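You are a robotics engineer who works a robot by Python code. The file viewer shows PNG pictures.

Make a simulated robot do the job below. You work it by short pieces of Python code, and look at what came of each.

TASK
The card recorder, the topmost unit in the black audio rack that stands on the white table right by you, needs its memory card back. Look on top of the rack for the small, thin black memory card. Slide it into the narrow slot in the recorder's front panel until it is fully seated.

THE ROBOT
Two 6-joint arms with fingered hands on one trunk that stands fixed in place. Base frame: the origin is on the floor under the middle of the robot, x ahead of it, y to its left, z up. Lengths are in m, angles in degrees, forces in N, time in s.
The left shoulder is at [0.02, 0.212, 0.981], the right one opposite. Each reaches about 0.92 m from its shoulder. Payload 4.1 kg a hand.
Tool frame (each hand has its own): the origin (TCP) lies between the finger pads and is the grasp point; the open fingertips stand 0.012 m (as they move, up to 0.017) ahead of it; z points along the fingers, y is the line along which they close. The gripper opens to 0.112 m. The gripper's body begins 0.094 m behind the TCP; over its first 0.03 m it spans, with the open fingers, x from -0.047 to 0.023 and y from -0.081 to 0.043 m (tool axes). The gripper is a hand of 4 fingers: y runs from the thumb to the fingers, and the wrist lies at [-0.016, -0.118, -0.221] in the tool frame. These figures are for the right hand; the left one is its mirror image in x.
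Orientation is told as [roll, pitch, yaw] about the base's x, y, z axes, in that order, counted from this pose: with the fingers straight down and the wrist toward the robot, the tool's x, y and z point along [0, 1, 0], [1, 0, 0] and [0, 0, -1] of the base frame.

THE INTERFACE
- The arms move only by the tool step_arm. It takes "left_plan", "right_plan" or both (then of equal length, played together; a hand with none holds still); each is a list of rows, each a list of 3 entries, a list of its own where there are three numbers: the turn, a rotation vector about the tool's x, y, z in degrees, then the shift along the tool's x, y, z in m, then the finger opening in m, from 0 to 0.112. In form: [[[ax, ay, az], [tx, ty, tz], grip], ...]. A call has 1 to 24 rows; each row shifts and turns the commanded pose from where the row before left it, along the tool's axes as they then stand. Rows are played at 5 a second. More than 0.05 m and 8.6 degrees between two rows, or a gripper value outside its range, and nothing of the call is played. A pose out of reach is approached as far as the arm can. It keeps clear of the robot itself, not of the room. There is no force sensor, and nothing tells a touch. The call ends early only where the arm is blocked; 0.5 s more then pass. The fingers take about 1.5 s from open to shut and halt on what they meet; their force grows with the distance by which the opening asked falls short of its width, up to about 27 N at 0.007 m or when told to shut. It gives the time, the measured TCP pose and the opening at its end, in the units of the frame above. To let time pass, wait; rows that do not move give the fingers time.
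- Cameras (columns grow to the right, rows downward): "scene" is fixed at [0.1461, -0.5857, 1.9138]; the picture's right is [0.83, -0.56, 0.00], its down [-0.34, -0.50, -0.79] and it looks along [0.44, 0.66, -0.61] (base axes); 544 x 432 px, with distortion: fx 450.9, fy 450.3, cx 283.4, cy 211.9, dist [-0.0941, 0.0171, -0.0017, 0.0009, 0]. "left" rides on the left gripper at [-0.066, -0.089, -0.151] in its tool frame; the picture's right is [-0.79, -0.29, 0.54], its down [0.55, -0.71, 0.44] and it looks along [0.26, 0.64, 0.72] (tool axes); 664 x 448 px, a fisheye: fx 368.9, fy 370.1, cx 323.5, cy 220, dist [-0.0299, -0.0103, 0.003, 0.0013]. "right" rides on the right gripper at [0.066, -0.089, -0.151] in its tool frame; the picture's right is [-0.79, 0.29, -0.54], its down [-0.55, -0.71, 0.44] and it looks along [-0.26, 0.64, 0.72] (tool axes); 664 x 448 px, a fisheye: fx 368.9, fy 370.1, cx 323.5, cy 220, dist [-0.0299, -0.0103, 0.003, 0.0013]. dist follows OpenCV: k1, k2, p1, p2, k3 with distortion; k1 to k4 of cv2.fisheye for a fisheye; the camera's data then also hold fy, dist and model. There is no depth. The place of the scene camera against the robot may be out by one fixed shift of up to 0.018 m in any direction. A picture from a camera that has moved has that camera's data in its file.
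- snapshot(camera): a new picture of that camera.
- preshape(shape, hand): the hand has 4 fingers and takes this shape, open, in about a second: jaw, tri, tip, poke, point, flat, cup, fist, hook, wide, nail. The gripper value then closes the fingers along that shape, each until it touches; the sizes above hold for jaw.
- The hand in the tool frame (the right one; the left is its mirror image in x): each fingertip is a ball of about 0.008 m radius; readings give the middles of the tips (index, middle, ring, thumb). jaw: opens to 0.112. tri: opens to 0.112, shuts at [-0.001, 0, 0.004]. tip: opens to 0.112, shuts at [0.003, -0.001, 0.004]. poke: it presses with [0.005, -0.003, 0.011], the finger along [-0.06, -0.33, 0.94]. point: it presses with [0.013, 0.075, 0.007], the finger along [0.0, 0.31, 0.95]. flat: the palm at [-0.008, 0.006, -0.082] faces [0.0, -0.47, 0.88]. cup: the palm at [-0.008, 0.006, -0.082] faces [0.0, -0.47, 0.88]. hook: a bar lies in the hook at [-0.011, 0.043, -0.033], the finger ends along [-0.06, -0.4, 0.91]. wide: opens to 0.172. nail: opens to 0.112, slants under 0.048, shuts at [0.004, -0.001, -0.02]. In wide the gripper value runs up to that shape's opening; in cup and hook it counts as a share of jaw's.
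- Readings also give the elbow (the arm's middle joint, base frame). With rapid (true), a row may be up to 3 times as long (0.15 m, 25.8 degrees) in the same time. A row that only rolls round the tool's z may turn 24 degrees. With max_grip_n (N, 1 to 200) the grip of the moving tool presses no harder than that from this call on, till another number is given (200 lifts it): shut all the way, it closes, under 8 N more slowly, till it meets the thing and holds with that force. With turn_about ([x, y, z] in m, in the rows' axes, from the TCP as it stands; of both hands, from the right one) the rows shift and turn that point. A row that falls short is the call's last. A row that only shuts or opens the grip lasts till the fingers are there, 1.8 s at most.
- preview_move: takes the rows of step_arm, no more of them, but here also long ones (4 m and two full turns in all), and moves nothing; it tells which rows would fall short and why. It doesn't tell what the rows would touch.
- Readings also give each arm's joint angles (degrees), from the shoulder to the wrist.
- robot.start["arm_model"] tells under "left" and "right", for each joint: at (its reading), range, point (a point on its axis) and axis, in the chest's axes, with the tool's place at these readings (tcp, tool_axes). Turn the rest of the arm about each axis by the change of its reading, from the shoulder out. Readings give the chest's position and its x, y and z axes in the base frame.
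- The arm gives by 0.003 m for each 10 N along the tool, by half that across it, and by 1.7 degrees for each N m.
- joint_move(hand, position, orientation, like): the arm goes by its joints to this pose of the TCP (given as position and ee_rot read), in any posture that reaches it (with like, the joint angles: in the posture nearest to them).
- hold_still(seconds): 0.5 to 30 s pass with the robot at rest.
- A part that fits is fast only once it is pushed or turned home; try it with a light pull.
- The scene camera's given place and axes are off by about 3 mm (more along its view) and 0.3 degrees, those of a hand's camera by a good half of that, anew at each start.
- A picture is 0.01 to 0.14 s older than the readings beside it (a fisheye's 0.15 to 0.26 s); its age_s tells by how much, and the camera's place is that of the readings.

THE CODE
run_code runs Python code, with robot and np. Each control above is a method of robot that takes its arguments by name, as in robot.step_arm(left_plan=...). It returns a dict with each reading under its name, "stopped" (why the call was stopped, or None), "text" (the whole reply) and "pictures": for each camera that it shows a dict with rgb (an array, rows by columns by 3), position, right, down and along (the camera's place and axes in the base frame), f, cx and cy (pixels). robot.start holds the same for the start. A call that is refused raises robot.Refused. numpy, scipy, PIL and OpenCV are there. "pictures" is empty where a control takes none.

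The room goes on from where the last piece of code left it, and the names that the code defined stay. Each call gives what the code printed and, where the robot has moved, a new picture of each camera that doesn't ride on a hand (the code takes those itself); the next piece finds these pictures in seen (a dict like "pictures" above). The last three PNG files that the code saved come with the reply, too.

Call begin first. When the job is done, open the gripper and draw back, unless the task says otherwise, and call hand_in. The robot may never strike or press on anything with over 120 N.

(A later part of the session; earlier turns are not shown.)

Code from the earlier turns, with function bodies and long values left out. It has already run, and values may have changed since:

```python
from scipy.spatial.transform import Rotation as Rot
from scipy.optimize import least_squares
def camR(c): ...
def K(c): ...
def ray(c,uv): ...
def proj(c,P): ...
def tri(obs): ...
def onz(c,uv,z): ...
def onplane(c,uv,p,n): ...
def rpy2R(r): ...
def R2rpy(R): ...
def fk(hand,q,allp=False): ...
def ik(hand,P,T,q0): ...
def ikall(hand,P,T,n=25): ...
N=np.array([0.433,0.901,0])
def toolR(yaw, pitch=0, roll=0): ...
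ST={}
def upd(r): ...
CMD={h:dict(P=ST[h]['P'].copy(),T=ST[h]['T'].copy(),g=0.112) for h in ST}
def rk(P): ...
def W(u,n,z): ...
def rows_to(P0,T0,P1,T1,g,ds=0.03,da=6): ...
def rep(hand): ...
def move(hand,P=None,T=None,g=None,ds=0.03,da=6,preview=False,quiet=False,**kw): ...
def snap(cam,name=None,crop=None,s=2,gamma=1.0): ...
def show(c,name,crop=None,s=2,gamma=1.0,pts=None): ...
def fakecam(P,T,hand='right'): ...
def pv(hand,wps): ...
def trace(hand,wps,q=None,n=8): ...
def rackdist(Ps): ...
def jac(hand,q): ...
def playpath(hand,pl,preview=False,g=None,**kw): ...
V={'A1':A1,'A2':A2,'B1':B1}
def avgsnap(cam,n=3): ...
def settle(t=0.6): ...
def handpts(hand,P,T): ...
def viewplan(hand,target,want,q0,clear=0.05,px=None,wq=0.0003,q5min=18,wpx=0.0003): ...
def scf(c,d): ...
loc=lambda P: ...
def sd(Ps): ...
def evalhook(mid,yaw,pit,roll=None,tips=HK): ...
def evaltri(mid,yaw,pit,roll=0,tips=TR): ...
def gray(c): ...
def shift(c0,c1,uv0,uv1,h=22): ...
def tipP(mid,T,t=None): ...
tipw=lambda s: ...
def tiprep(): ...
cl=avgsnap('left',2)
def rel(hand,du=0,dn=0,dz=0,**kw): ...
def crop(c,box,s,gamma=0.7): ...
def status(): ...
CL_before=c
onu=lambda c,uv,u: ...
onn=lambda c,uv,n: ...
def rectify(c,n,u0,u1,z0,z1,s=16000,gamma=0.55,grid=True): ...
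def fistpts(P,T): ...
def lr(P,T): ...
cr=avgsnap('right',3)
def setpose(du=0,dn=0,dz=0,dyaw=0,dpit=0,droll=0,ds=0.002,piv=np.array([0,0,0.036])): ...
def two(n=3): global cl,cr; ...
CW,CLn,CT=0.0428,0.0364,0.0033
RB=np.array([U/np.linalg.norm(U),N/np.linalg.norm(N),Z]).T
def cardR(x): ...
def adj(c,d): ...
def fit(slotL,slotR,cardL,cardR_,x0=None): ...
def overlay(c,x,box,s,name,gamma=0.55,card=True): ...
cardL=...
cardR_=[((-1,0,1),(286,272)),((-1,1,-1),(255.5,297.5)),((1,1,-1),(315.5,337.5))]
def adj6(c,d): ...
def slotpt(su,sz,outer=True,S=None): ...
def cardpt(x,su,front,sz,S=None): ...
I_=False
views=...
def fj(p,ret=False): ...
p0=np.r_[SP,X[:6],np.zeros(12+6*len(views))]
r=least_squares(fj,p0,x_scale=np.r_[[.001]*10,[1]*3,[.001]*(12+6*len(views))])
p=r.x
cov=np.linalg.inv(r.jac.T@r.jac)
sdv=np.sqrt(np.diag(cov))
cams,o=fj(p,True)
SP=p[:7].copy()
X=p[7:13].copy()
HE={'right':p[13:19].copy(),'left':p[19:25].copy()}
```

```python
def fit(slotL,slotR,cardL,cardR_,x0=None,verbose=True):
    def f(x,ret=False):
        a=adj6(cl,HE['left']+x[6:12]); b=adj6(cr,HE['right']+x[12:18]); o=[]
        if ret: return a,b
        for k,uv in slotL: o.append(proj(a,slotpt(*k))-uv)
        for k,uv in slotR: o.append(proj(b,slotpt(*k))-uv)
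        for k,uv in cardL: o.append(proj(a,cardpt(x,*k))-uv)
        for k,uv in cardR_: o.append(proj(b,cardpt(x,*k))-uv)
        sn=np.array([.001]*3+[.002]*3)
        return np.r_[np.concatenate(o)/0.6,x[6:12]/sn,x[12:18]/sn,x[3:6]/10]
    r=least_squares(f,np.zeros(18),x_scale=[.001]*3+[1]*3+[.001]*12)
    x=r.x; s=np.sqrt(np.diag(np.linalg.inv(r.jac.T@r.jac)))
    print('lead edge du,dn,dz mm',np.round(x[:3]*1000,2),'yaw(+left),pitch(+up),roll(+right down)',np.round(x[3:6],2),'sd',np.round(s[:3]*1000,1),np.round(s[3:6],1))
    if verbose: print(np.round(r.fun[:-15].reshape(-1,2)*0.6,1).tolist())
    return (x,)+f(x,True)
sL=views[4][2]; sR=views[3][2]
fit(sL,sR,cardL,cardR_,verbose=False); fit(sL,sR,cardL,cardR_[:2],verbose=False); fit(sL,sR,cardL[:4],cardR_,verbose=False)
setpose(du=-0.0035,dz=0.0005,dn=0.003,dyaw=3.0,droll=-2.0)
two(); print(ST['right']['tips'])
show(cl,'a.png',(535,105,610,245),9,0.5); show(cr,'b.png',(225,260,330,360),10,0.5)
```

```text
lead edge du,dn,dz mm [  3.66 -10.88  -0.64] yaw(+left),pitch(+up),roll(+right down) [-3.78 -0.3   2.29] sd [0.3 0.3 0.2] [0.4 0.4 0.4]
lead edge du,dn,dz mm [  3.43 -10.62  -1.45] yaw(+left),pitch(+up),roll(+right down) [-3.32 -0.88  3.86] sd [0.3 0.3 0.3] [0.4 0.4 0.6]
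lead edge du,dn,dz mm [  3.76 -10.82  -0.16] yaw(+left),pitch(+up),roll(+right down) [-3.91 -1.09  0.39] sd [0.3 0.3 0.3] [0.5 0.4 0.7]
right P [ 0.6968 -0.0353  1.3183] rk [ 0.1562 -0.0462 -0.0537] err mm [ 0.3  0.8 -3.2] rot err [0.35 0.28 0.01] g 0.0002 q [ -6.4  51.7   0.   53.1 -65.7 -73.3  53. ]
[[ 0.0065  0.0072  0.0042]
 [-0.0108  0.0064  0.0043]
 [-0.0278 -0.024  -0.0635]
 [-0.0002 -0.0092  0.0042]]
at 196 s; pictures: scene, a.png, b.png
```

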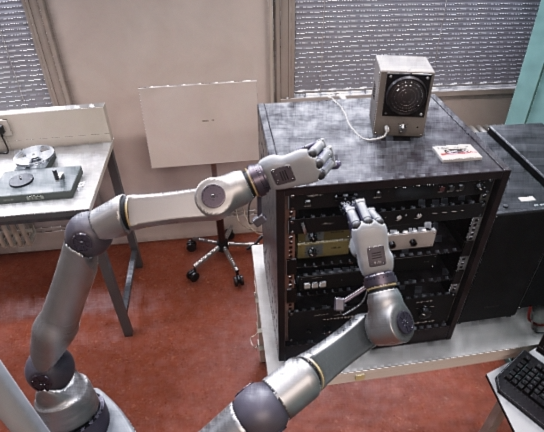

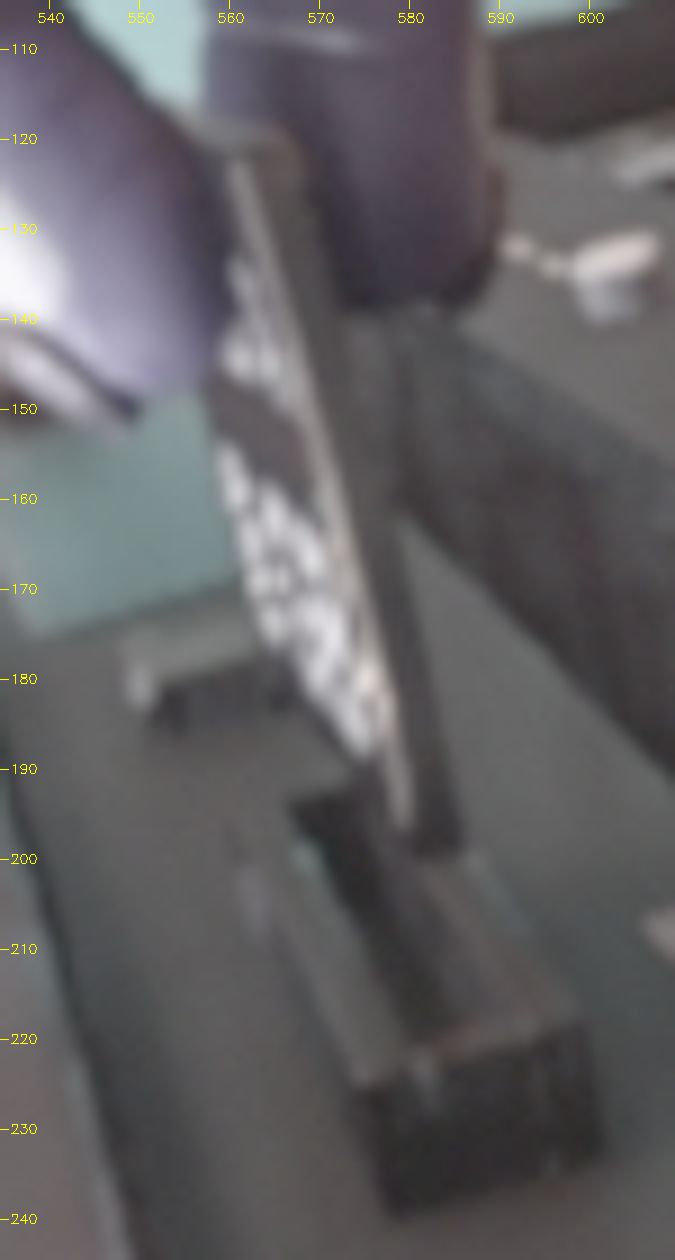

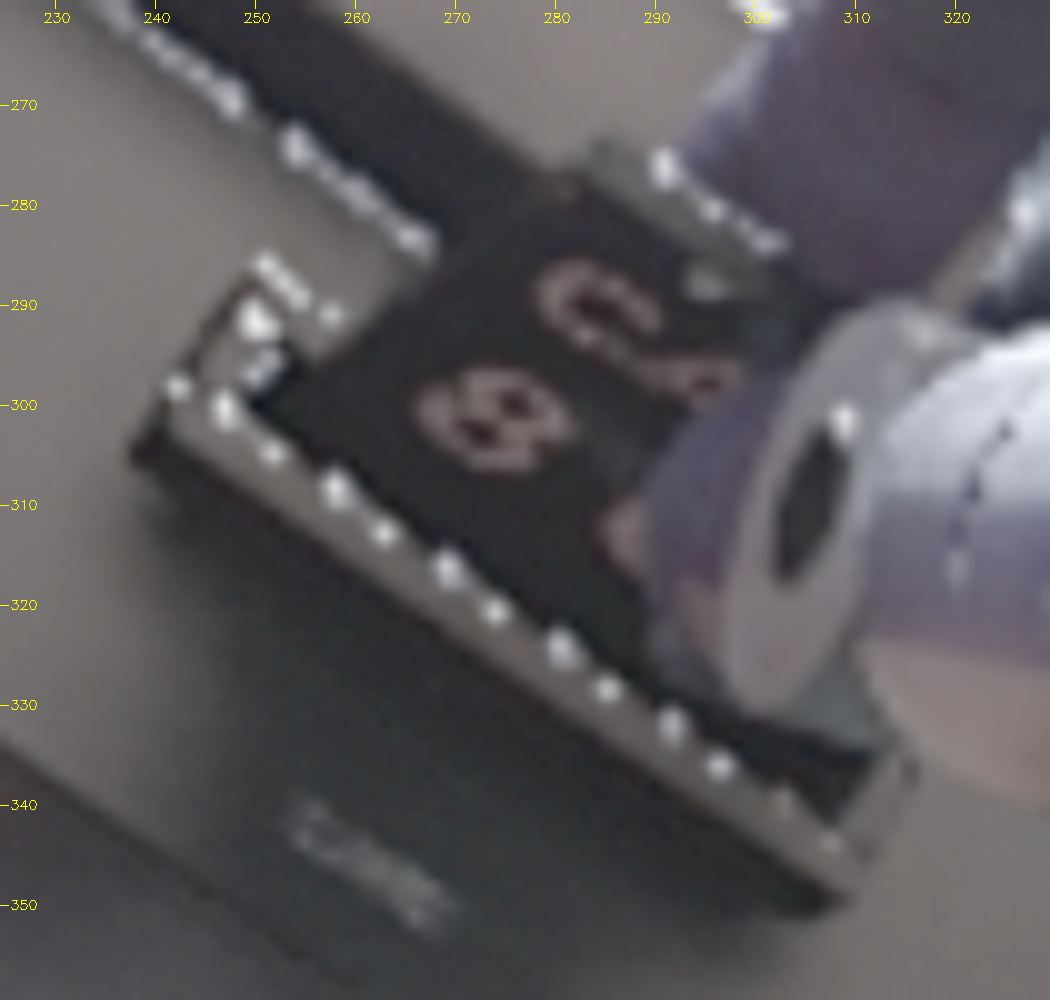

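```python
sL=[((-1,1,True),(574.7,224.5)),((-1,-1,True),(599.5,217.5)),((1,1,I_),(566.2,193))]
sR=[((-1,1,True),(251,285)),((-1,-1,True),(241,303)),((1,-1,True),(309,349)),((-1,1,I_),(253,293)),((1,-1,I_),(307.5,342)),((1,1,I_),(312,335))]
cL=[((-1,0,1),(560.5,122)),((-1,0,-1),(567,120)),((-1,1,1),(580,200.5)),((-1,1,-1),(586,199)),((1,1,1),(561.8,177.5))]
cR=[((-1,0,1),(285.5,272.5)),((-1,1,-1),(255.5,297.5)),((1,1,-1),(315.5,337.5))]
X,a,b=fit(sL,sR,cL,cR); fit(sL,sR,cL,cR[:2])
overlay(a,X,(535,105,610,245),9,'a.png',0.5); overlay(b,X,(225,260,330,360),10,'b.png',0.5)
```

```text
lead edge du,dn,dz mm [ 0.87 -8.57 -0.02] yaw(+left),pitch(+up),roll(+right down) [-1.83  0.82 -1.67] sd [0.3 0.2 0.2] [0.3 0.4 0.4]
[[-0.1, -0.3], [-0.1, -0.7], [-0.4, 1.1], [-0.0, 0.6], [-0.3, -1.0], [0.6, 0.6], [-0.5, 0.2], [0.2, 0.2], [-0.8, -0.4], [-0.2, -0.5], [-0.2, -0.5], [-0.2, 0.5], [0.0, 0.2], [1.3, 0.7], [-0.7, -0.2], [0.8, 0.8], [0.7, -0.8]]
lead edge du,dn,dz mm [ 0.92 -8.72  0.34] yaw(+left),pitch(+up),roll(+right down) [-2.07  0.78 -2.55] sd [0.3 0.3 0.3] [0.4 0.4 0.6]
[[0.1, -0.3], [0.0, -0.6], [-0.2, 1.2], [0.0, 0.5], [-0.2, -1.1], [0.7, 0.5], [-0.4, 0.2], [0.3, 0.1], [-0.7, -0.4], [-0.1, -0.5], [-0.1, -0.5], [-0.1, 0.4], [0.0, 0.1], [0.3, 0.7], [-0.7, -0.5], [1.1, 0.7]]
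at 196 s; pictures: a.png, b.png
```

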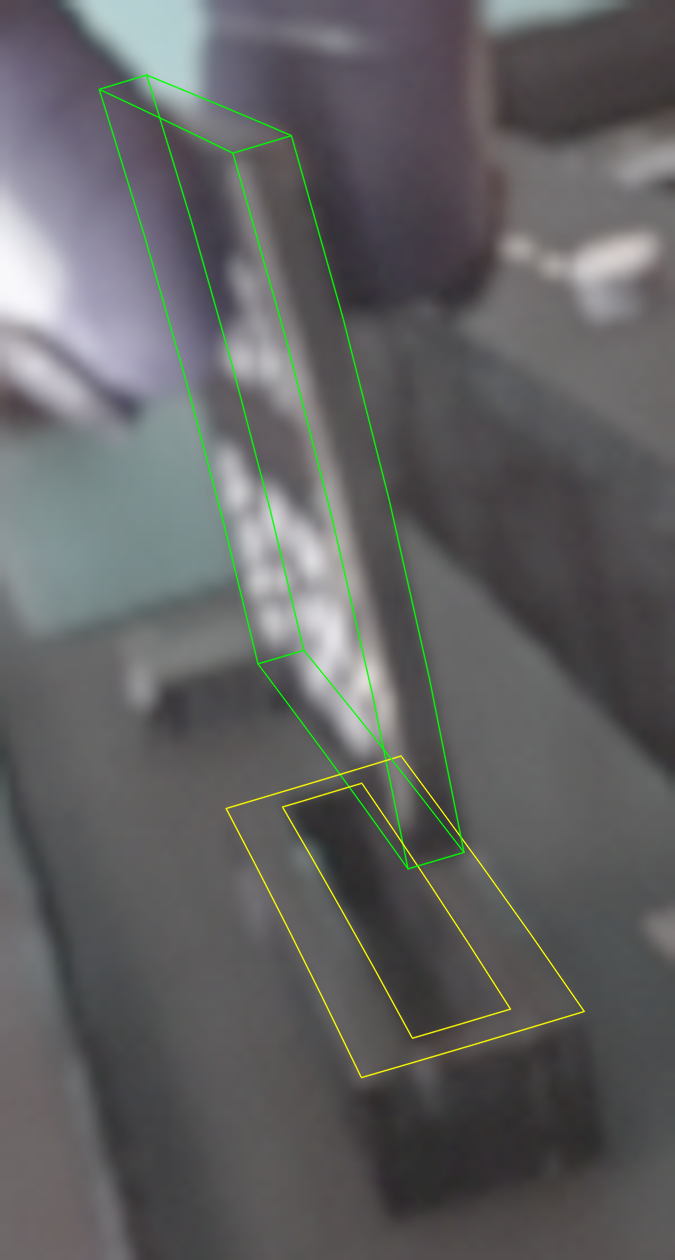

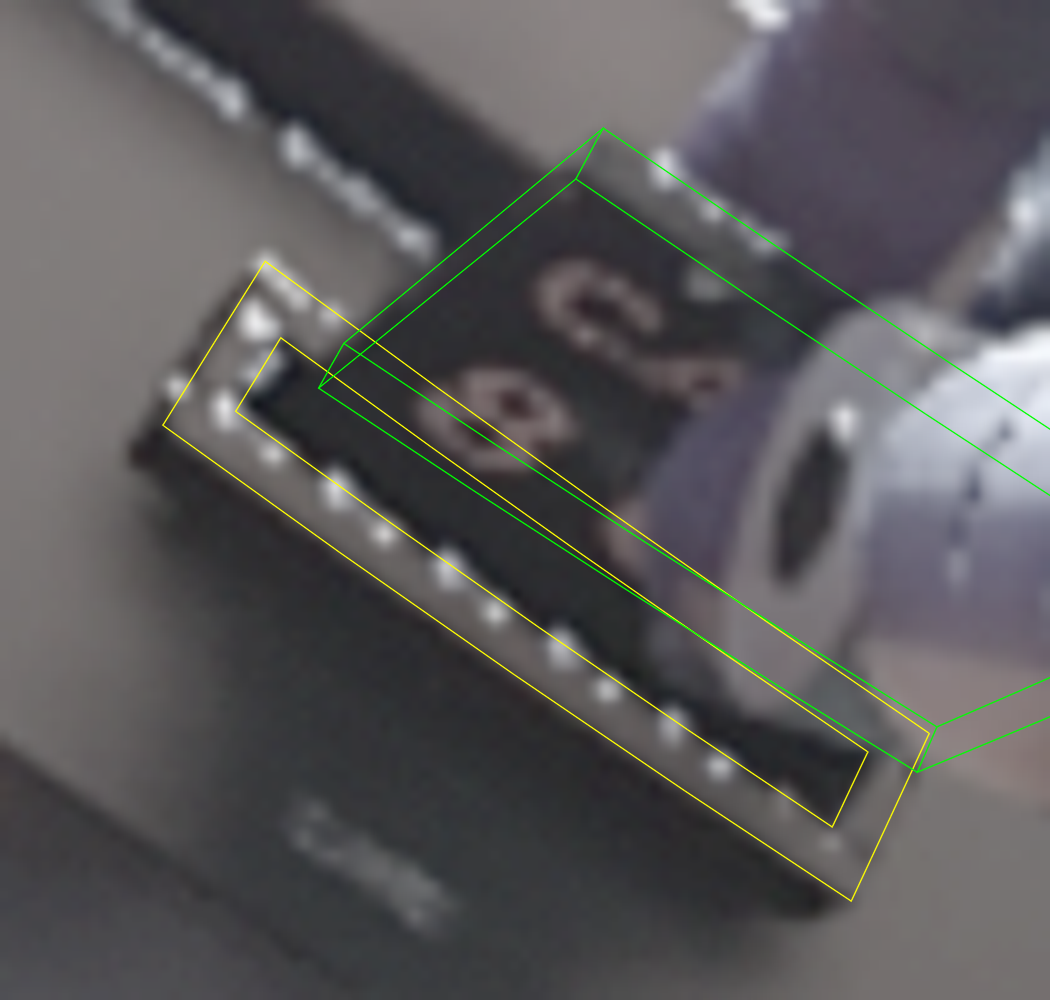

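```python
setpose(du=-0.0008,dn=0.005,dyaw=1.2,droll=1.5,dpit=0.4)
two(); print(ST['right']['tips'])
show(cl,'a.png',(540,115,610,245),9,0.5); show(cr,'b.png',(225,260,330,360),10,0.5)
```

```text
right P [ 0.6977 -0.0296  1.321 ] rk [ 0.1545 -0.0406 -0.051 ] err mm [-1.   1.9 -0.8] rot err [ 0.29  0.09 -0.21] g 0.0002 q [ -6.8  52.5   0.   51.2 -66.1 -72.5  55.6]
[[ 0.0065  0.0072  0.0042]
 [-0.0108  0.0064  0.0043]
 [-0.0278 -0.024  -0.0635]
 [-0.0002 -0.0092  0.0042]]
at 198 s; pictures: scene, a.png, b.png
```

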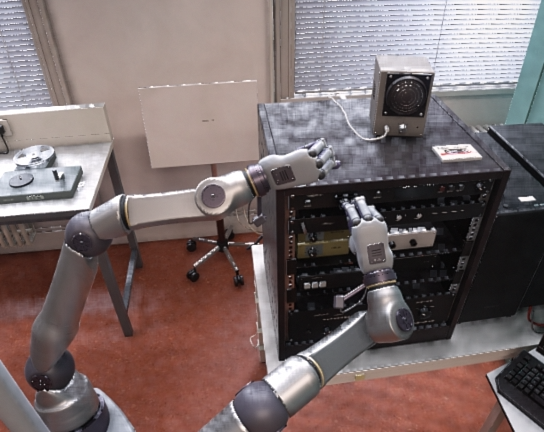

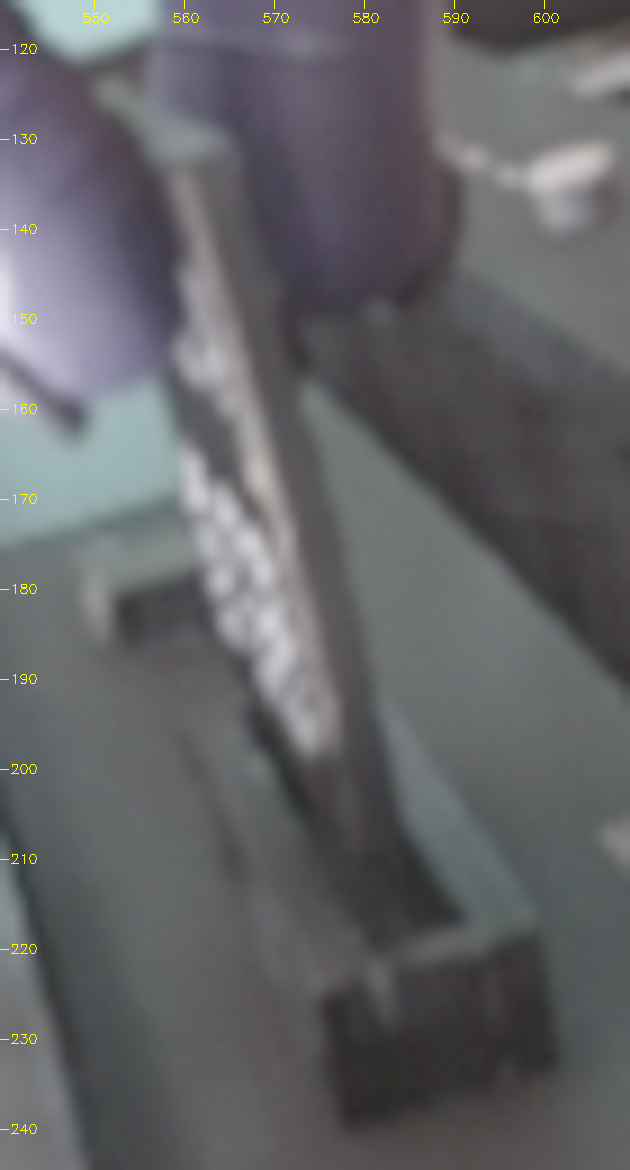

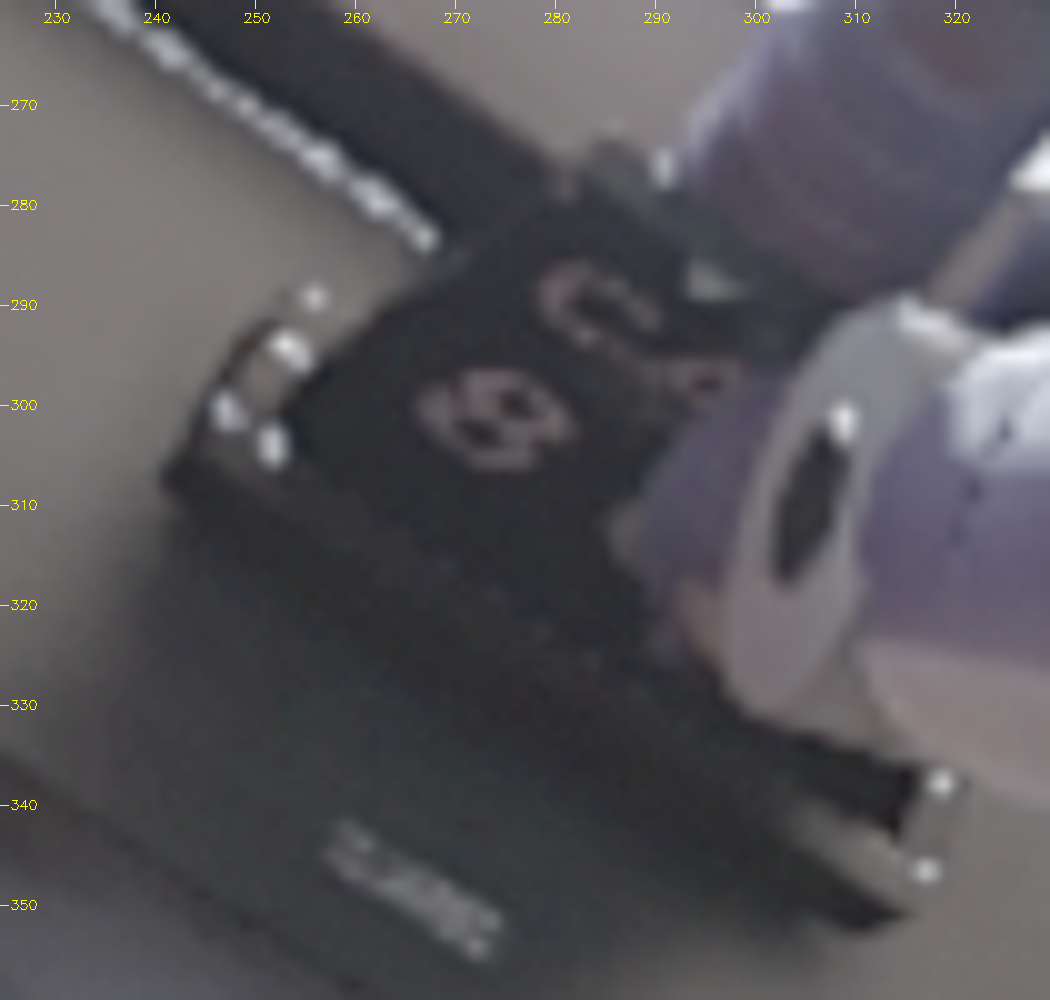

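```python
sL=[((-1,1,True),(574.7,224.2)),((-1,-1,True),(599.5,217.3))]
sR=[((-1,1,True),(255.5,288)),((-1,-1,True),(245,306)),((1,-1,True),(316.5,351.5)),((1,-1,I_),(314.5,344)),((1,1,I_),(317,336.5))]
cL=[((-1,0,1),(558.5,132.5)),((-1,0,-1),(565,130.5)),((-1,1,1),(577.7,210.5)),((-1,1,-1),(584,208.7)),((1,0,1),(547,123))]
cR=[((-1,0,1),(285.5,272.5)),((-1,1,-1),(255.5,297.5)),((1,1,-1),(315.5,337.5))]
X,a,b=fit(sL,sR,cL,cR)
overlay(a,X,(540,115,610,245),9,'a.png',0.4); overlay(b,X,(225,260,330,360),10,'b.png',0.4)
```

```text
lead edge du,dn,dz mm [-1.51 -4.56  1.2 ] yaw(+left),pitch(+up),roll(+right down) [-0.61  0.36  0.64] sd [0.3 0.3 0.2] [0.4 0.4 0.4]
[[-0.3, 0.1], [-0.5, -0.4], [-0.7, 0.3], [-0.2, -0.5], [-0.3, 0.3], [-0.4, 0.3], [0.5, -0.0], [-0.1, -0.7], [-0.0, -0.7], [0.3, 0.8], [0.3, 0.8], [0.3, 0.4], [-0.1, -0.7], [0.9, 0.3], [0.3, 0.1]]
at 198 s; pictures: a.png, b.png
```

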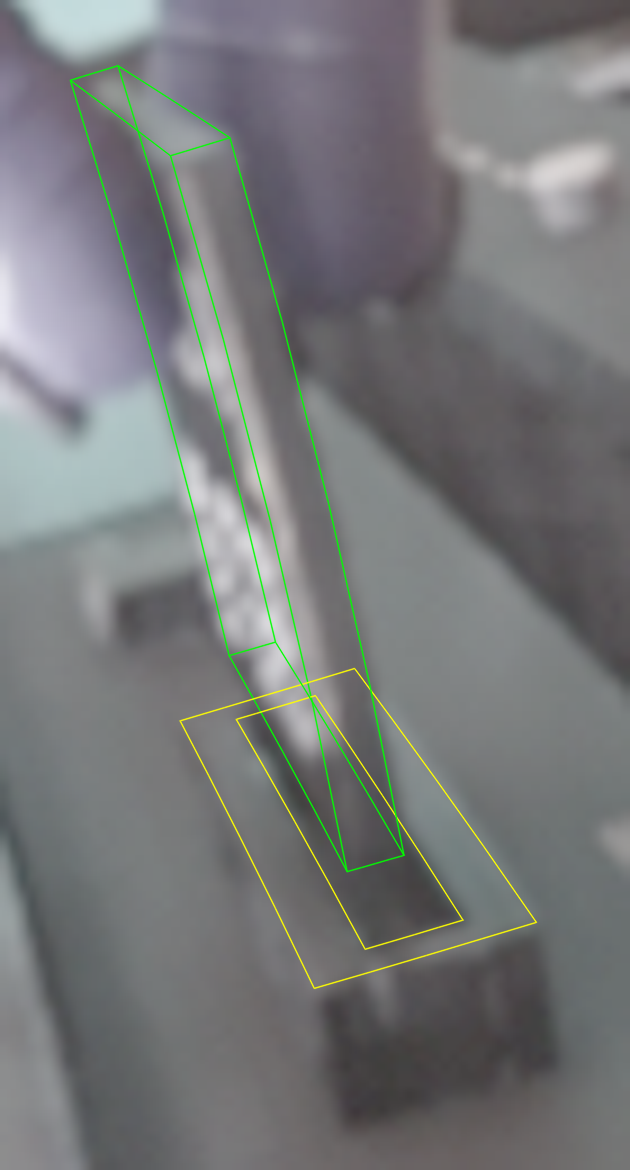

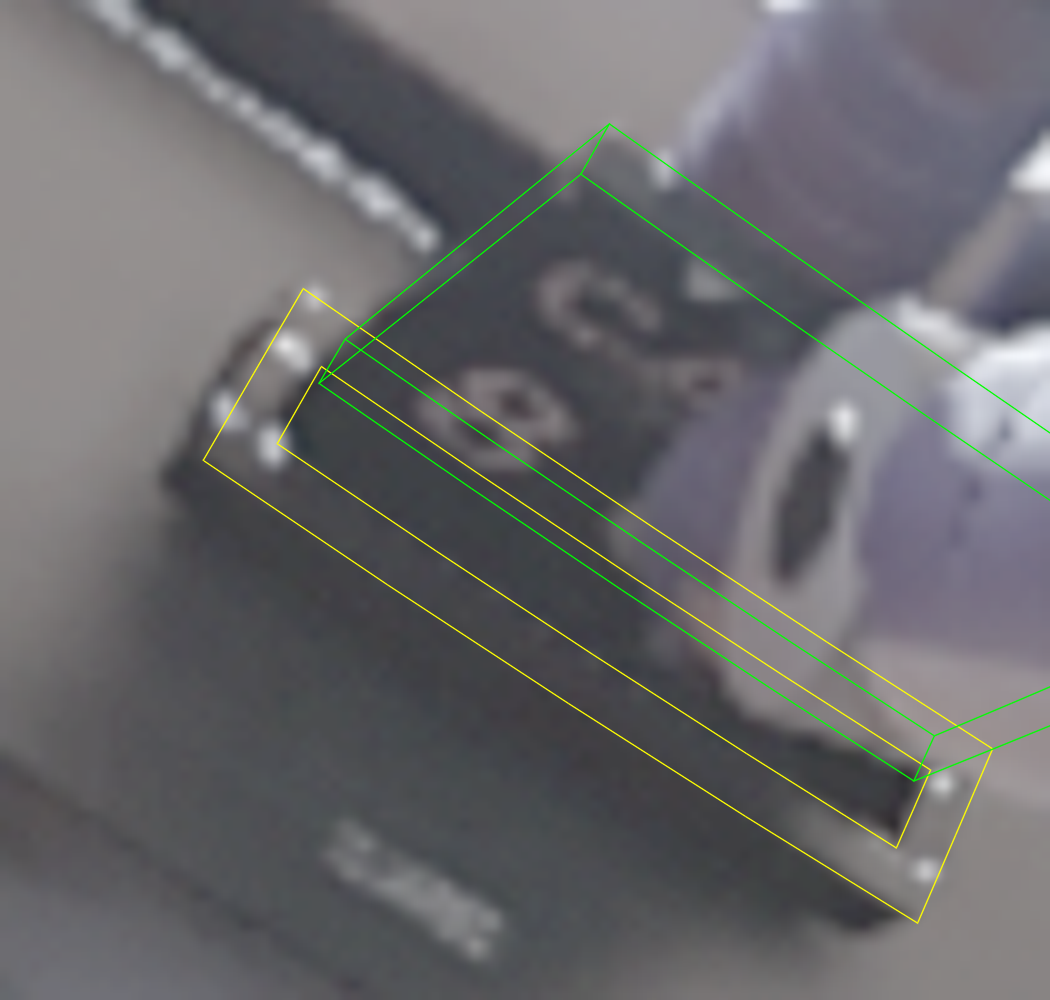

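```python
REF=dict(cl=cl,cr=cr,a=a,b=b,X=X.copy(),P=CMD['right']['P'].copy())
def track(show_=True):
    X0=REF['X']; a0,b0=REF['a'],REF['b']; d0=RB.T@(CMD['right']['P']-REF['P'])
    pc=cardpt(X0,-0.6,0,1)+0.007*N                       # card and fingertip, left camera
    pl=onplane(b0,(266,348),W(0,0.0055,0),N)             # label, right camera
    ps=slotpt(-1,-1)
    s0=proj(a0,ps); sm,c0=shift(REF['cl'],cl,s0+[-8,10],s0+[-8,10],h=14); ds=sm-(s0+[-8,10])
    m1,c1=shift(REF['cl'],cl,proj(a0,pc),proj(a0,pc+RB@d0),h=13); m1=m1-ds
    m2,c2=shift(REF['cr'],cr,proj(b0,pl),proj(b0,pl-RB@d0),h=13)
    r=least_squares(lambda d:np.r_[proj(a0,pc+RB@d)-m1,proj(b0,pl-RB@d)-m2],d0,x_scale=1e-3); d=r.x
    X1=X0.copy(); X1[:3]+=d
    print('card du,dn,dz mm',np.round(X1[:3]*1000,2),'cmd delta',np.round(d0*1000,1),'seen',np.round(d*1000,1),'res',np.round(r.fun,1),'cc',np.round([c0,c1,c2],2),'leftshift',np.round(ds,1))
    if show_:
        overlay(a0,X1,(540,125,615,250),8,'a.png',0.4)
        b1=dict(b0); b1['position']=b0['position']+RB@d; overlay(b1,X1,(225,260,335,365),9,'b.png',0.4)
    return X1
setpose(du=0.0013,dn=0.0022,dz=-0.0012); two(); X1=track()
```

```text
right P [ 0.6996 -0.0298  1.3202] rk [ 0.1563 -0.04   -0.0518] err mm [-1.2  0.3 -0.4] rot err [ 0.3   0.09 -0.31] g 0.0002 q [ -6.9  53.4   0.   49.8 -66.3 -72.1  56.1]
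card du,dn,dz mm [-0.02 -1.64  0.  ] cmd delta [ 1.3  2.2 -1.2] seen [ 1.5  2.9 -1.2] res [-0.1 -0.   0.  -0.1] cc [0.97 0.99 0.99] leftshift [-0.1 -0.4]
at 199 s; pictures: scene, a.png, b.png
```

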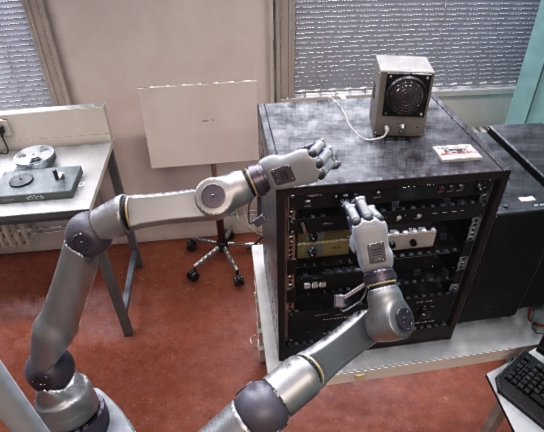

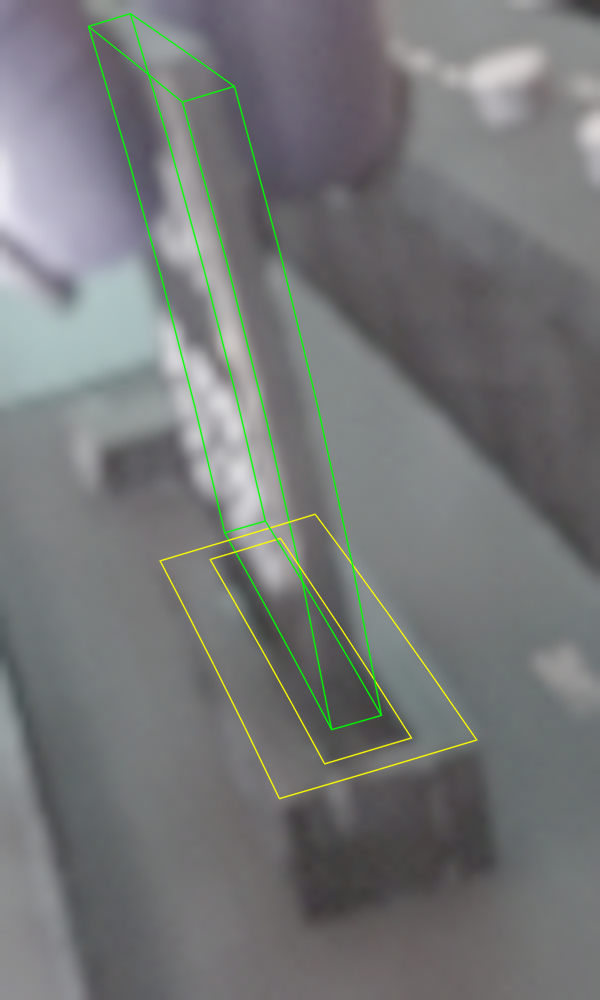

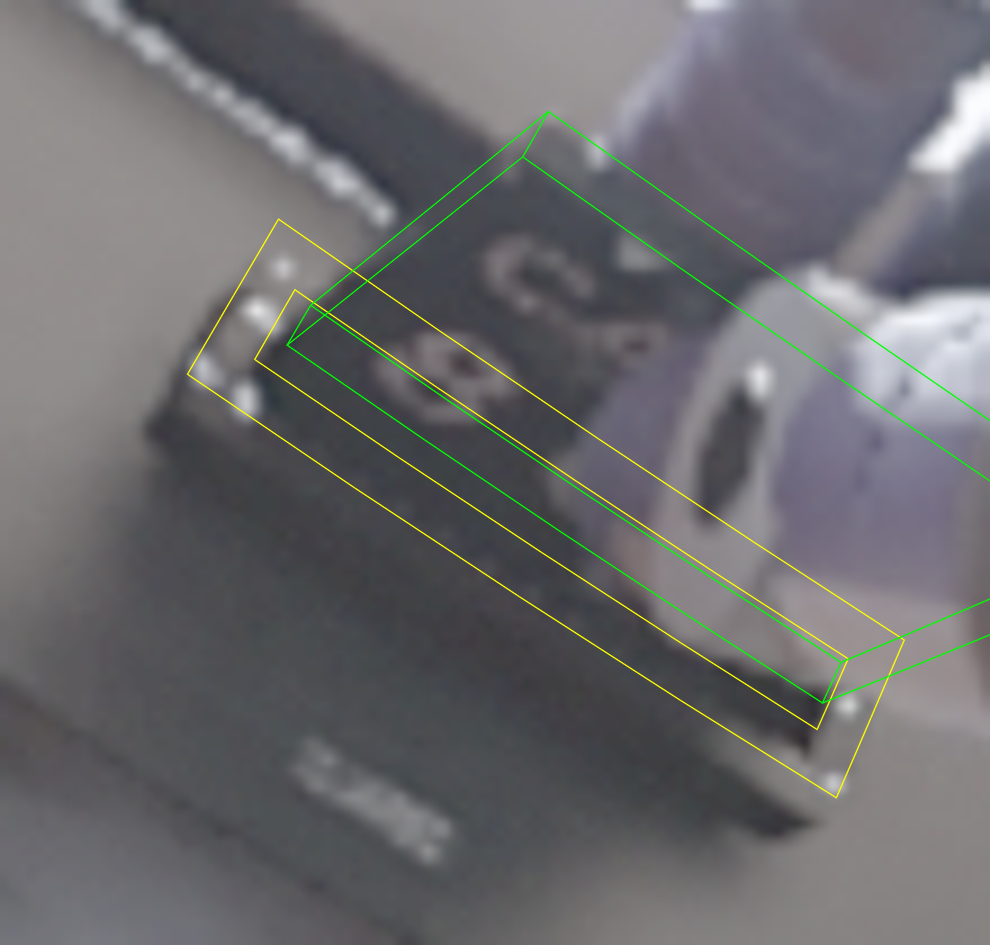

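```python
_ov=overlay
def overlay_new(c,x,box,s,name,gamma=0.55):
    c=dict(c); c['rgb']=(cl if c['hand']=='left' else cr)['rgb']; _ov(c,x,box,s,name,gamma)
overlay=overlay_new
X1=track()
```

```text
card du,dn,dz mm [-0.02 -1.64  0.  ] cmd delta [ 1.3  2.2 -1.2] seen [ 1.5  2.9 -1.2] res [-0.1 -0.   0.  -0.1] cc [0.97 0.99 0.99] leftshift [-0.1 -0.4]
at 199 s; pictures: a.png, b.png
```

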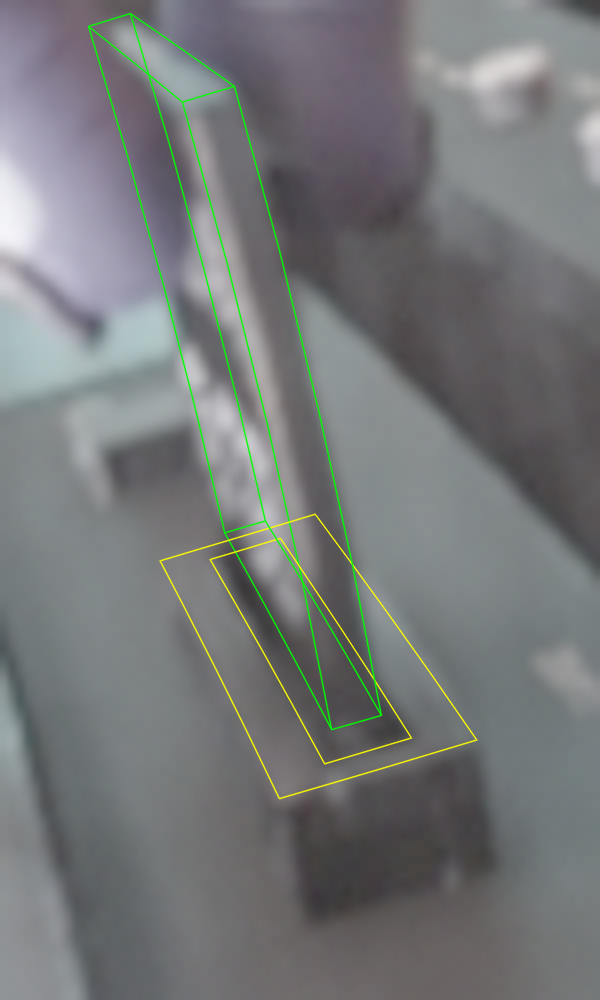

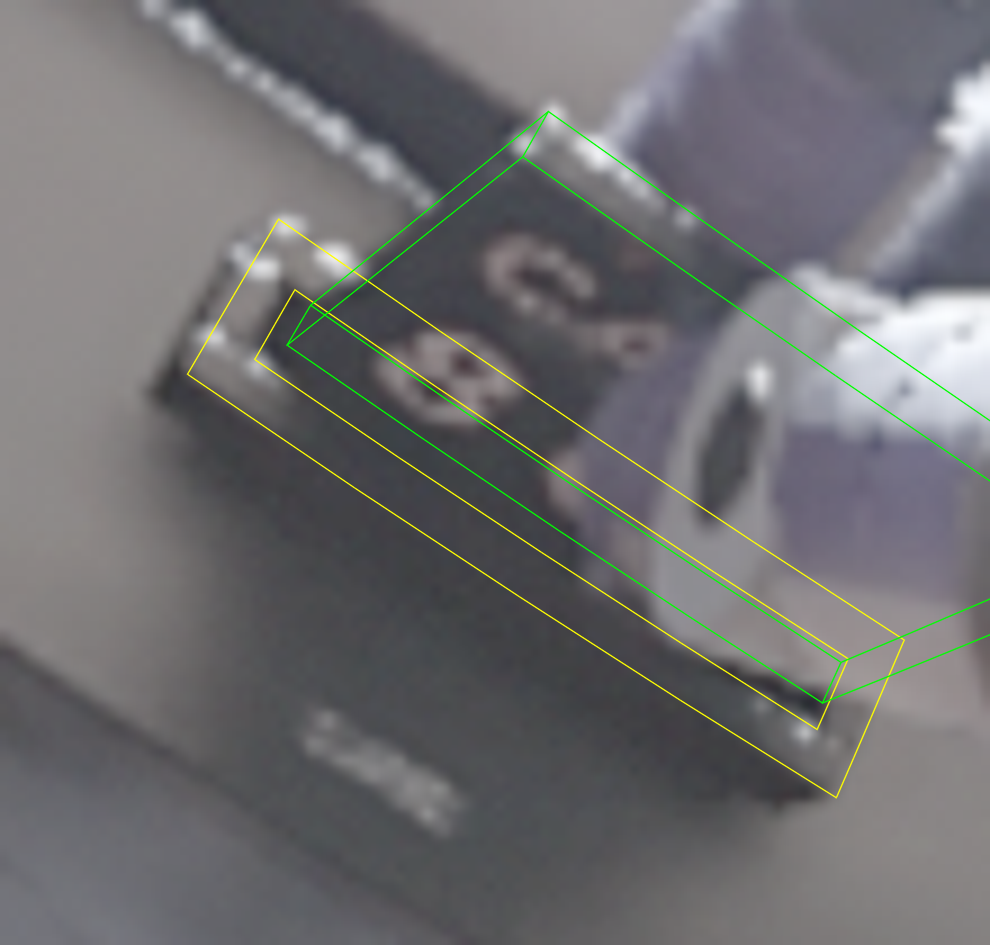

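```python
def inhand():
    o=[]
    for uv in ((274,301),(284,290)):
        try: m,cc=shift(REF['cr'],cr,np.array(uv,float),np.array(uv,float),h=9); o.append((np.round(m-uv,1).tolist(),round(cc,2)))
        except Exception: o.append(None)
    print('label shift in hand',o,'tips',ST['right']['tips'][[0,1,3]].ravel())
setpose(dn=0.0035,ds=0.002); two(); X1=track(); inhand()
```

```text
right P [ 0.6999 -0.0257  1.321 ] rk [ 0.1548 -0.0362 -0.051 ] err mm [-2.4  1.3  0.4] rot err [ 0.31  0.08 -0.31] g 0.0002 q [ -7.1  53.7   0.   49.2 -66.3 -71.9  56.2]
card du,dn,dz mm [-0.07  0.41  0.26] cmd delta [ 1.3  5.7 -1.2] seen [ 1.4  5.  -0.9] res [ 0.3  0.  -0.3  0.3] cc [0.98 0.97 0.99] leftshift [0.2 0.1]
label shift in hand [([0.6, 0.2], 0.99), ([0.5, 0.1], 0.92)] tips [ 0.0073  0.0079  0.0044 -0.0112  0.0065  0.0044 -0.0008 -0.0081  0.0035]
at 201 s; pictures: scene, a.png, b.png
```

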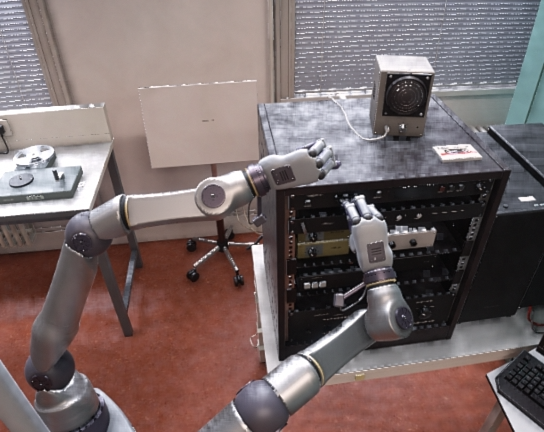

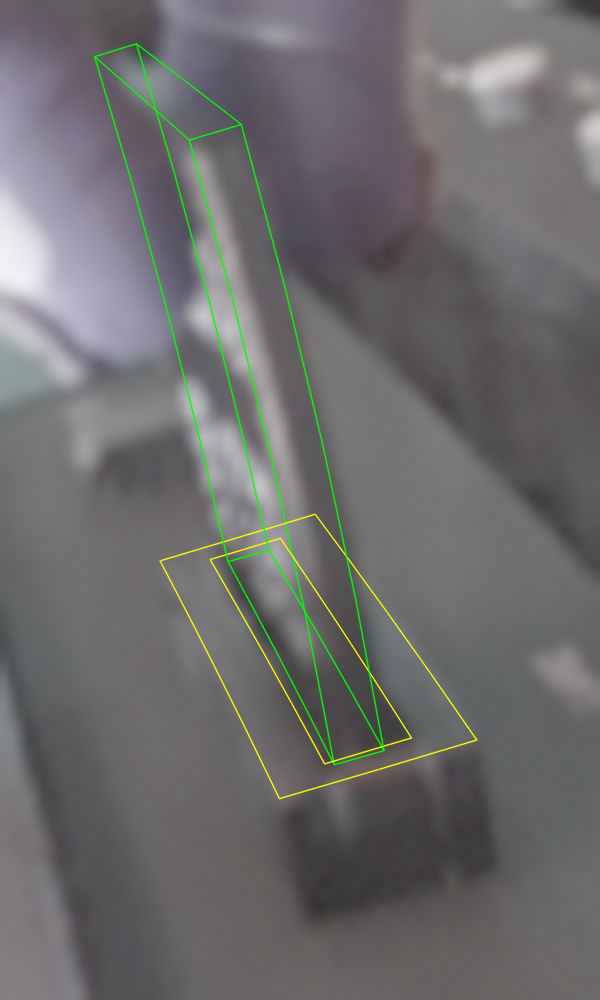

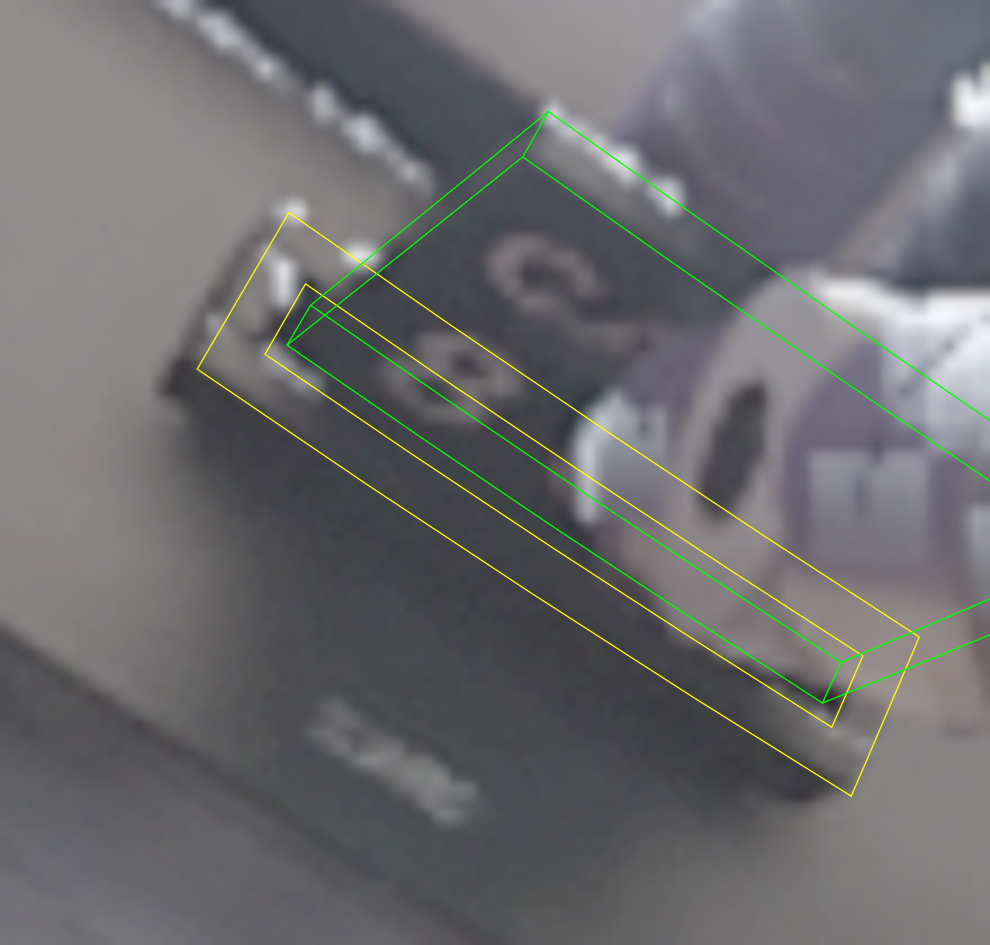

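```python
setpose(dn=0.002,du=0.0004,ds=0.001); two(); X1=track(); inhand()
```

```text
right P [ 0.7021 -0.0249  1.319 ] rk [ 0.1564 -0.0345 -0.053 ] err mm [-1.4  0.4 -1.6] rot err [ 0.35  0.18 -0.01] g 0.0002 q [ -7.1  54.3   0.   48.1 -66.4 -71.7  56.7]
card du,dn,dz mm [ 0.61  1.11 -0.28] cmd delta [ 1.7  7.7 -1.2] seen [ 2.1  5.7 -1.5] res [ 0.4  0.  -0.3  0.4] cc [0.96 0.96 0.99] leftshift [0.1 0. ]
label shift in hand [([0.3, -1.1], 0.99), ([0.9, -0.7], 0.93)] tips [ 0.0067  0.0074  0.0041 -0.0112  0.0065  0.0044 -0.0004 -0.0082  0.0032]
at 203 s; pictures: scene, a.png, b.png
```

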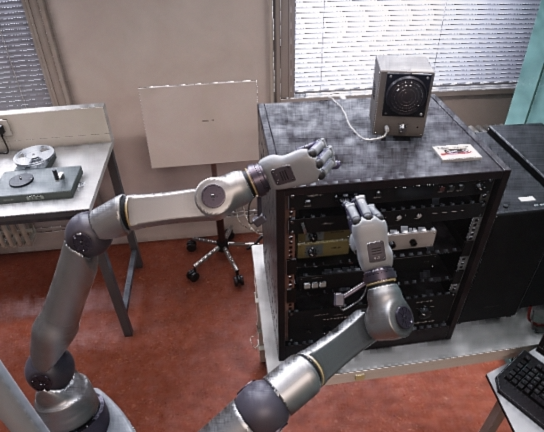

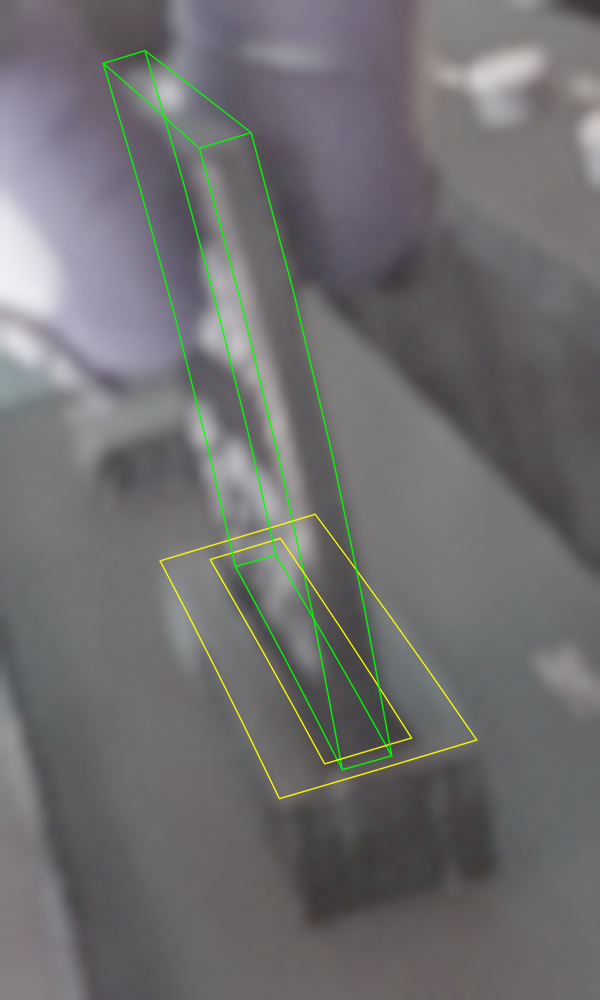

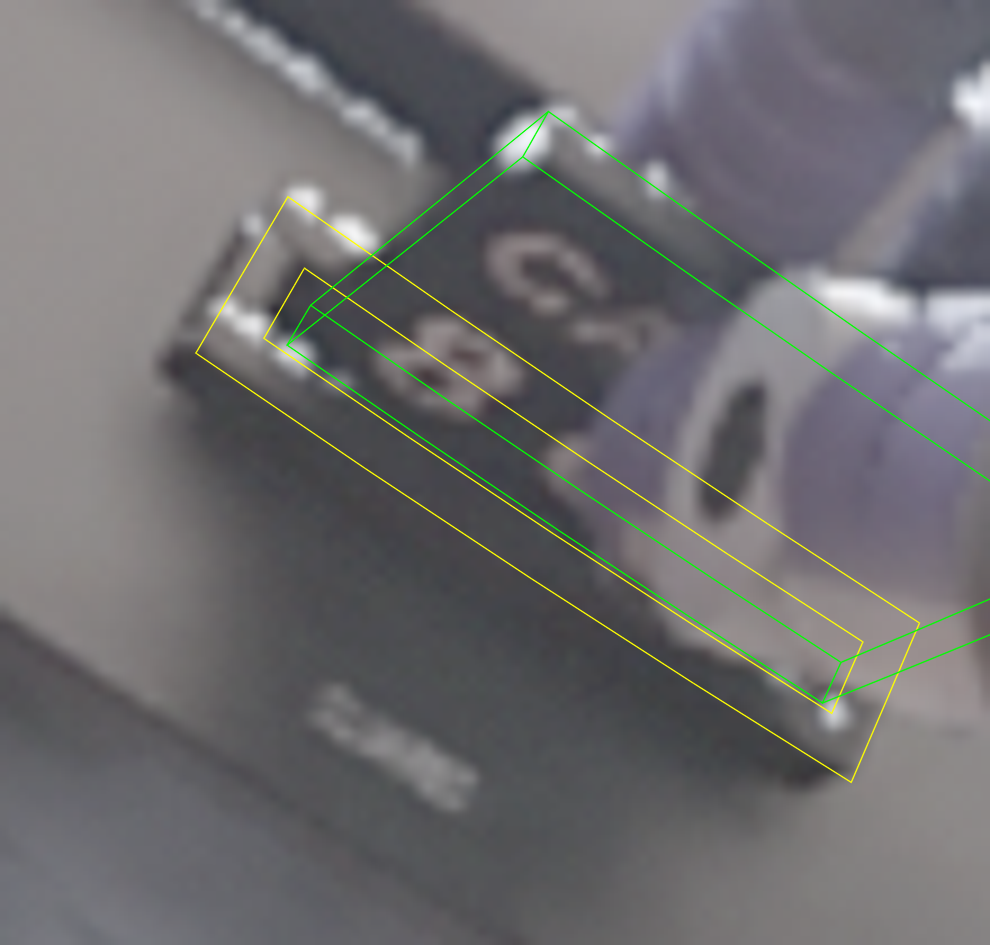

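```python
def enh(c,box,s,lo=None,hi=None):
    g=c['rgb'].astype(np.float32); sub=g[box[1]:box[3],box[0]:box[2]]
    lo=np.percentile(sub,0.5) if lo is None else lo; hi=np.percentile(sub,85) if hi is None else hi
    d=dict(c); d['rgb']=np.clip((g-lo)/(hi-lo)*255,0,255); return d
two(6); Cst=(cl,cr)
show(enh(cl,(555,175,610,240),1),'a.png',(555,175,610,240),14,0.7)
show(enh(cr,(235,270,335,355),1),'b.png',(235,270,335,355),11,0.6)
setpose(dn=-0.004,ds=0.002); two(6); X1=track(False); inhand()
show(enh(cl,(555,175,610,240),1),'c.png',(555,175,610,240),14,0.7)
```

```text
right P [ 0.6998 -0.0281  1.3201] rk [ 0.1558 -0.0384 -0.0519] err mm [-2.   0.8 -0.5] rot err [ 0.35  0.17 -0.01] g 0.0002 q [ -6.9  53.6   0.   49.4 -66.3 -72.1  56.2]
card du,dn,dz mm [ 0.24 -1.15 -0.38] cmd delta [ 1.7  3.7 -1.2] seen [ 1.8  3.4 -1.6] res [ 0.1  0.  -0.   0. ] cc [0.99 0.98 0.99] leftshift [-0.1 -0.1]
label shift in hand [([0.2, -0.4], 0.99), ([0.3, -0.2], 0.93)] tips [ 0.0067  0.0074  0.0041 -0.0112  0.0065  0.0044 -0.0004 -0.0082  0.0032]
at 204 s; pictures: scene, a.png, b.png, c.png
```

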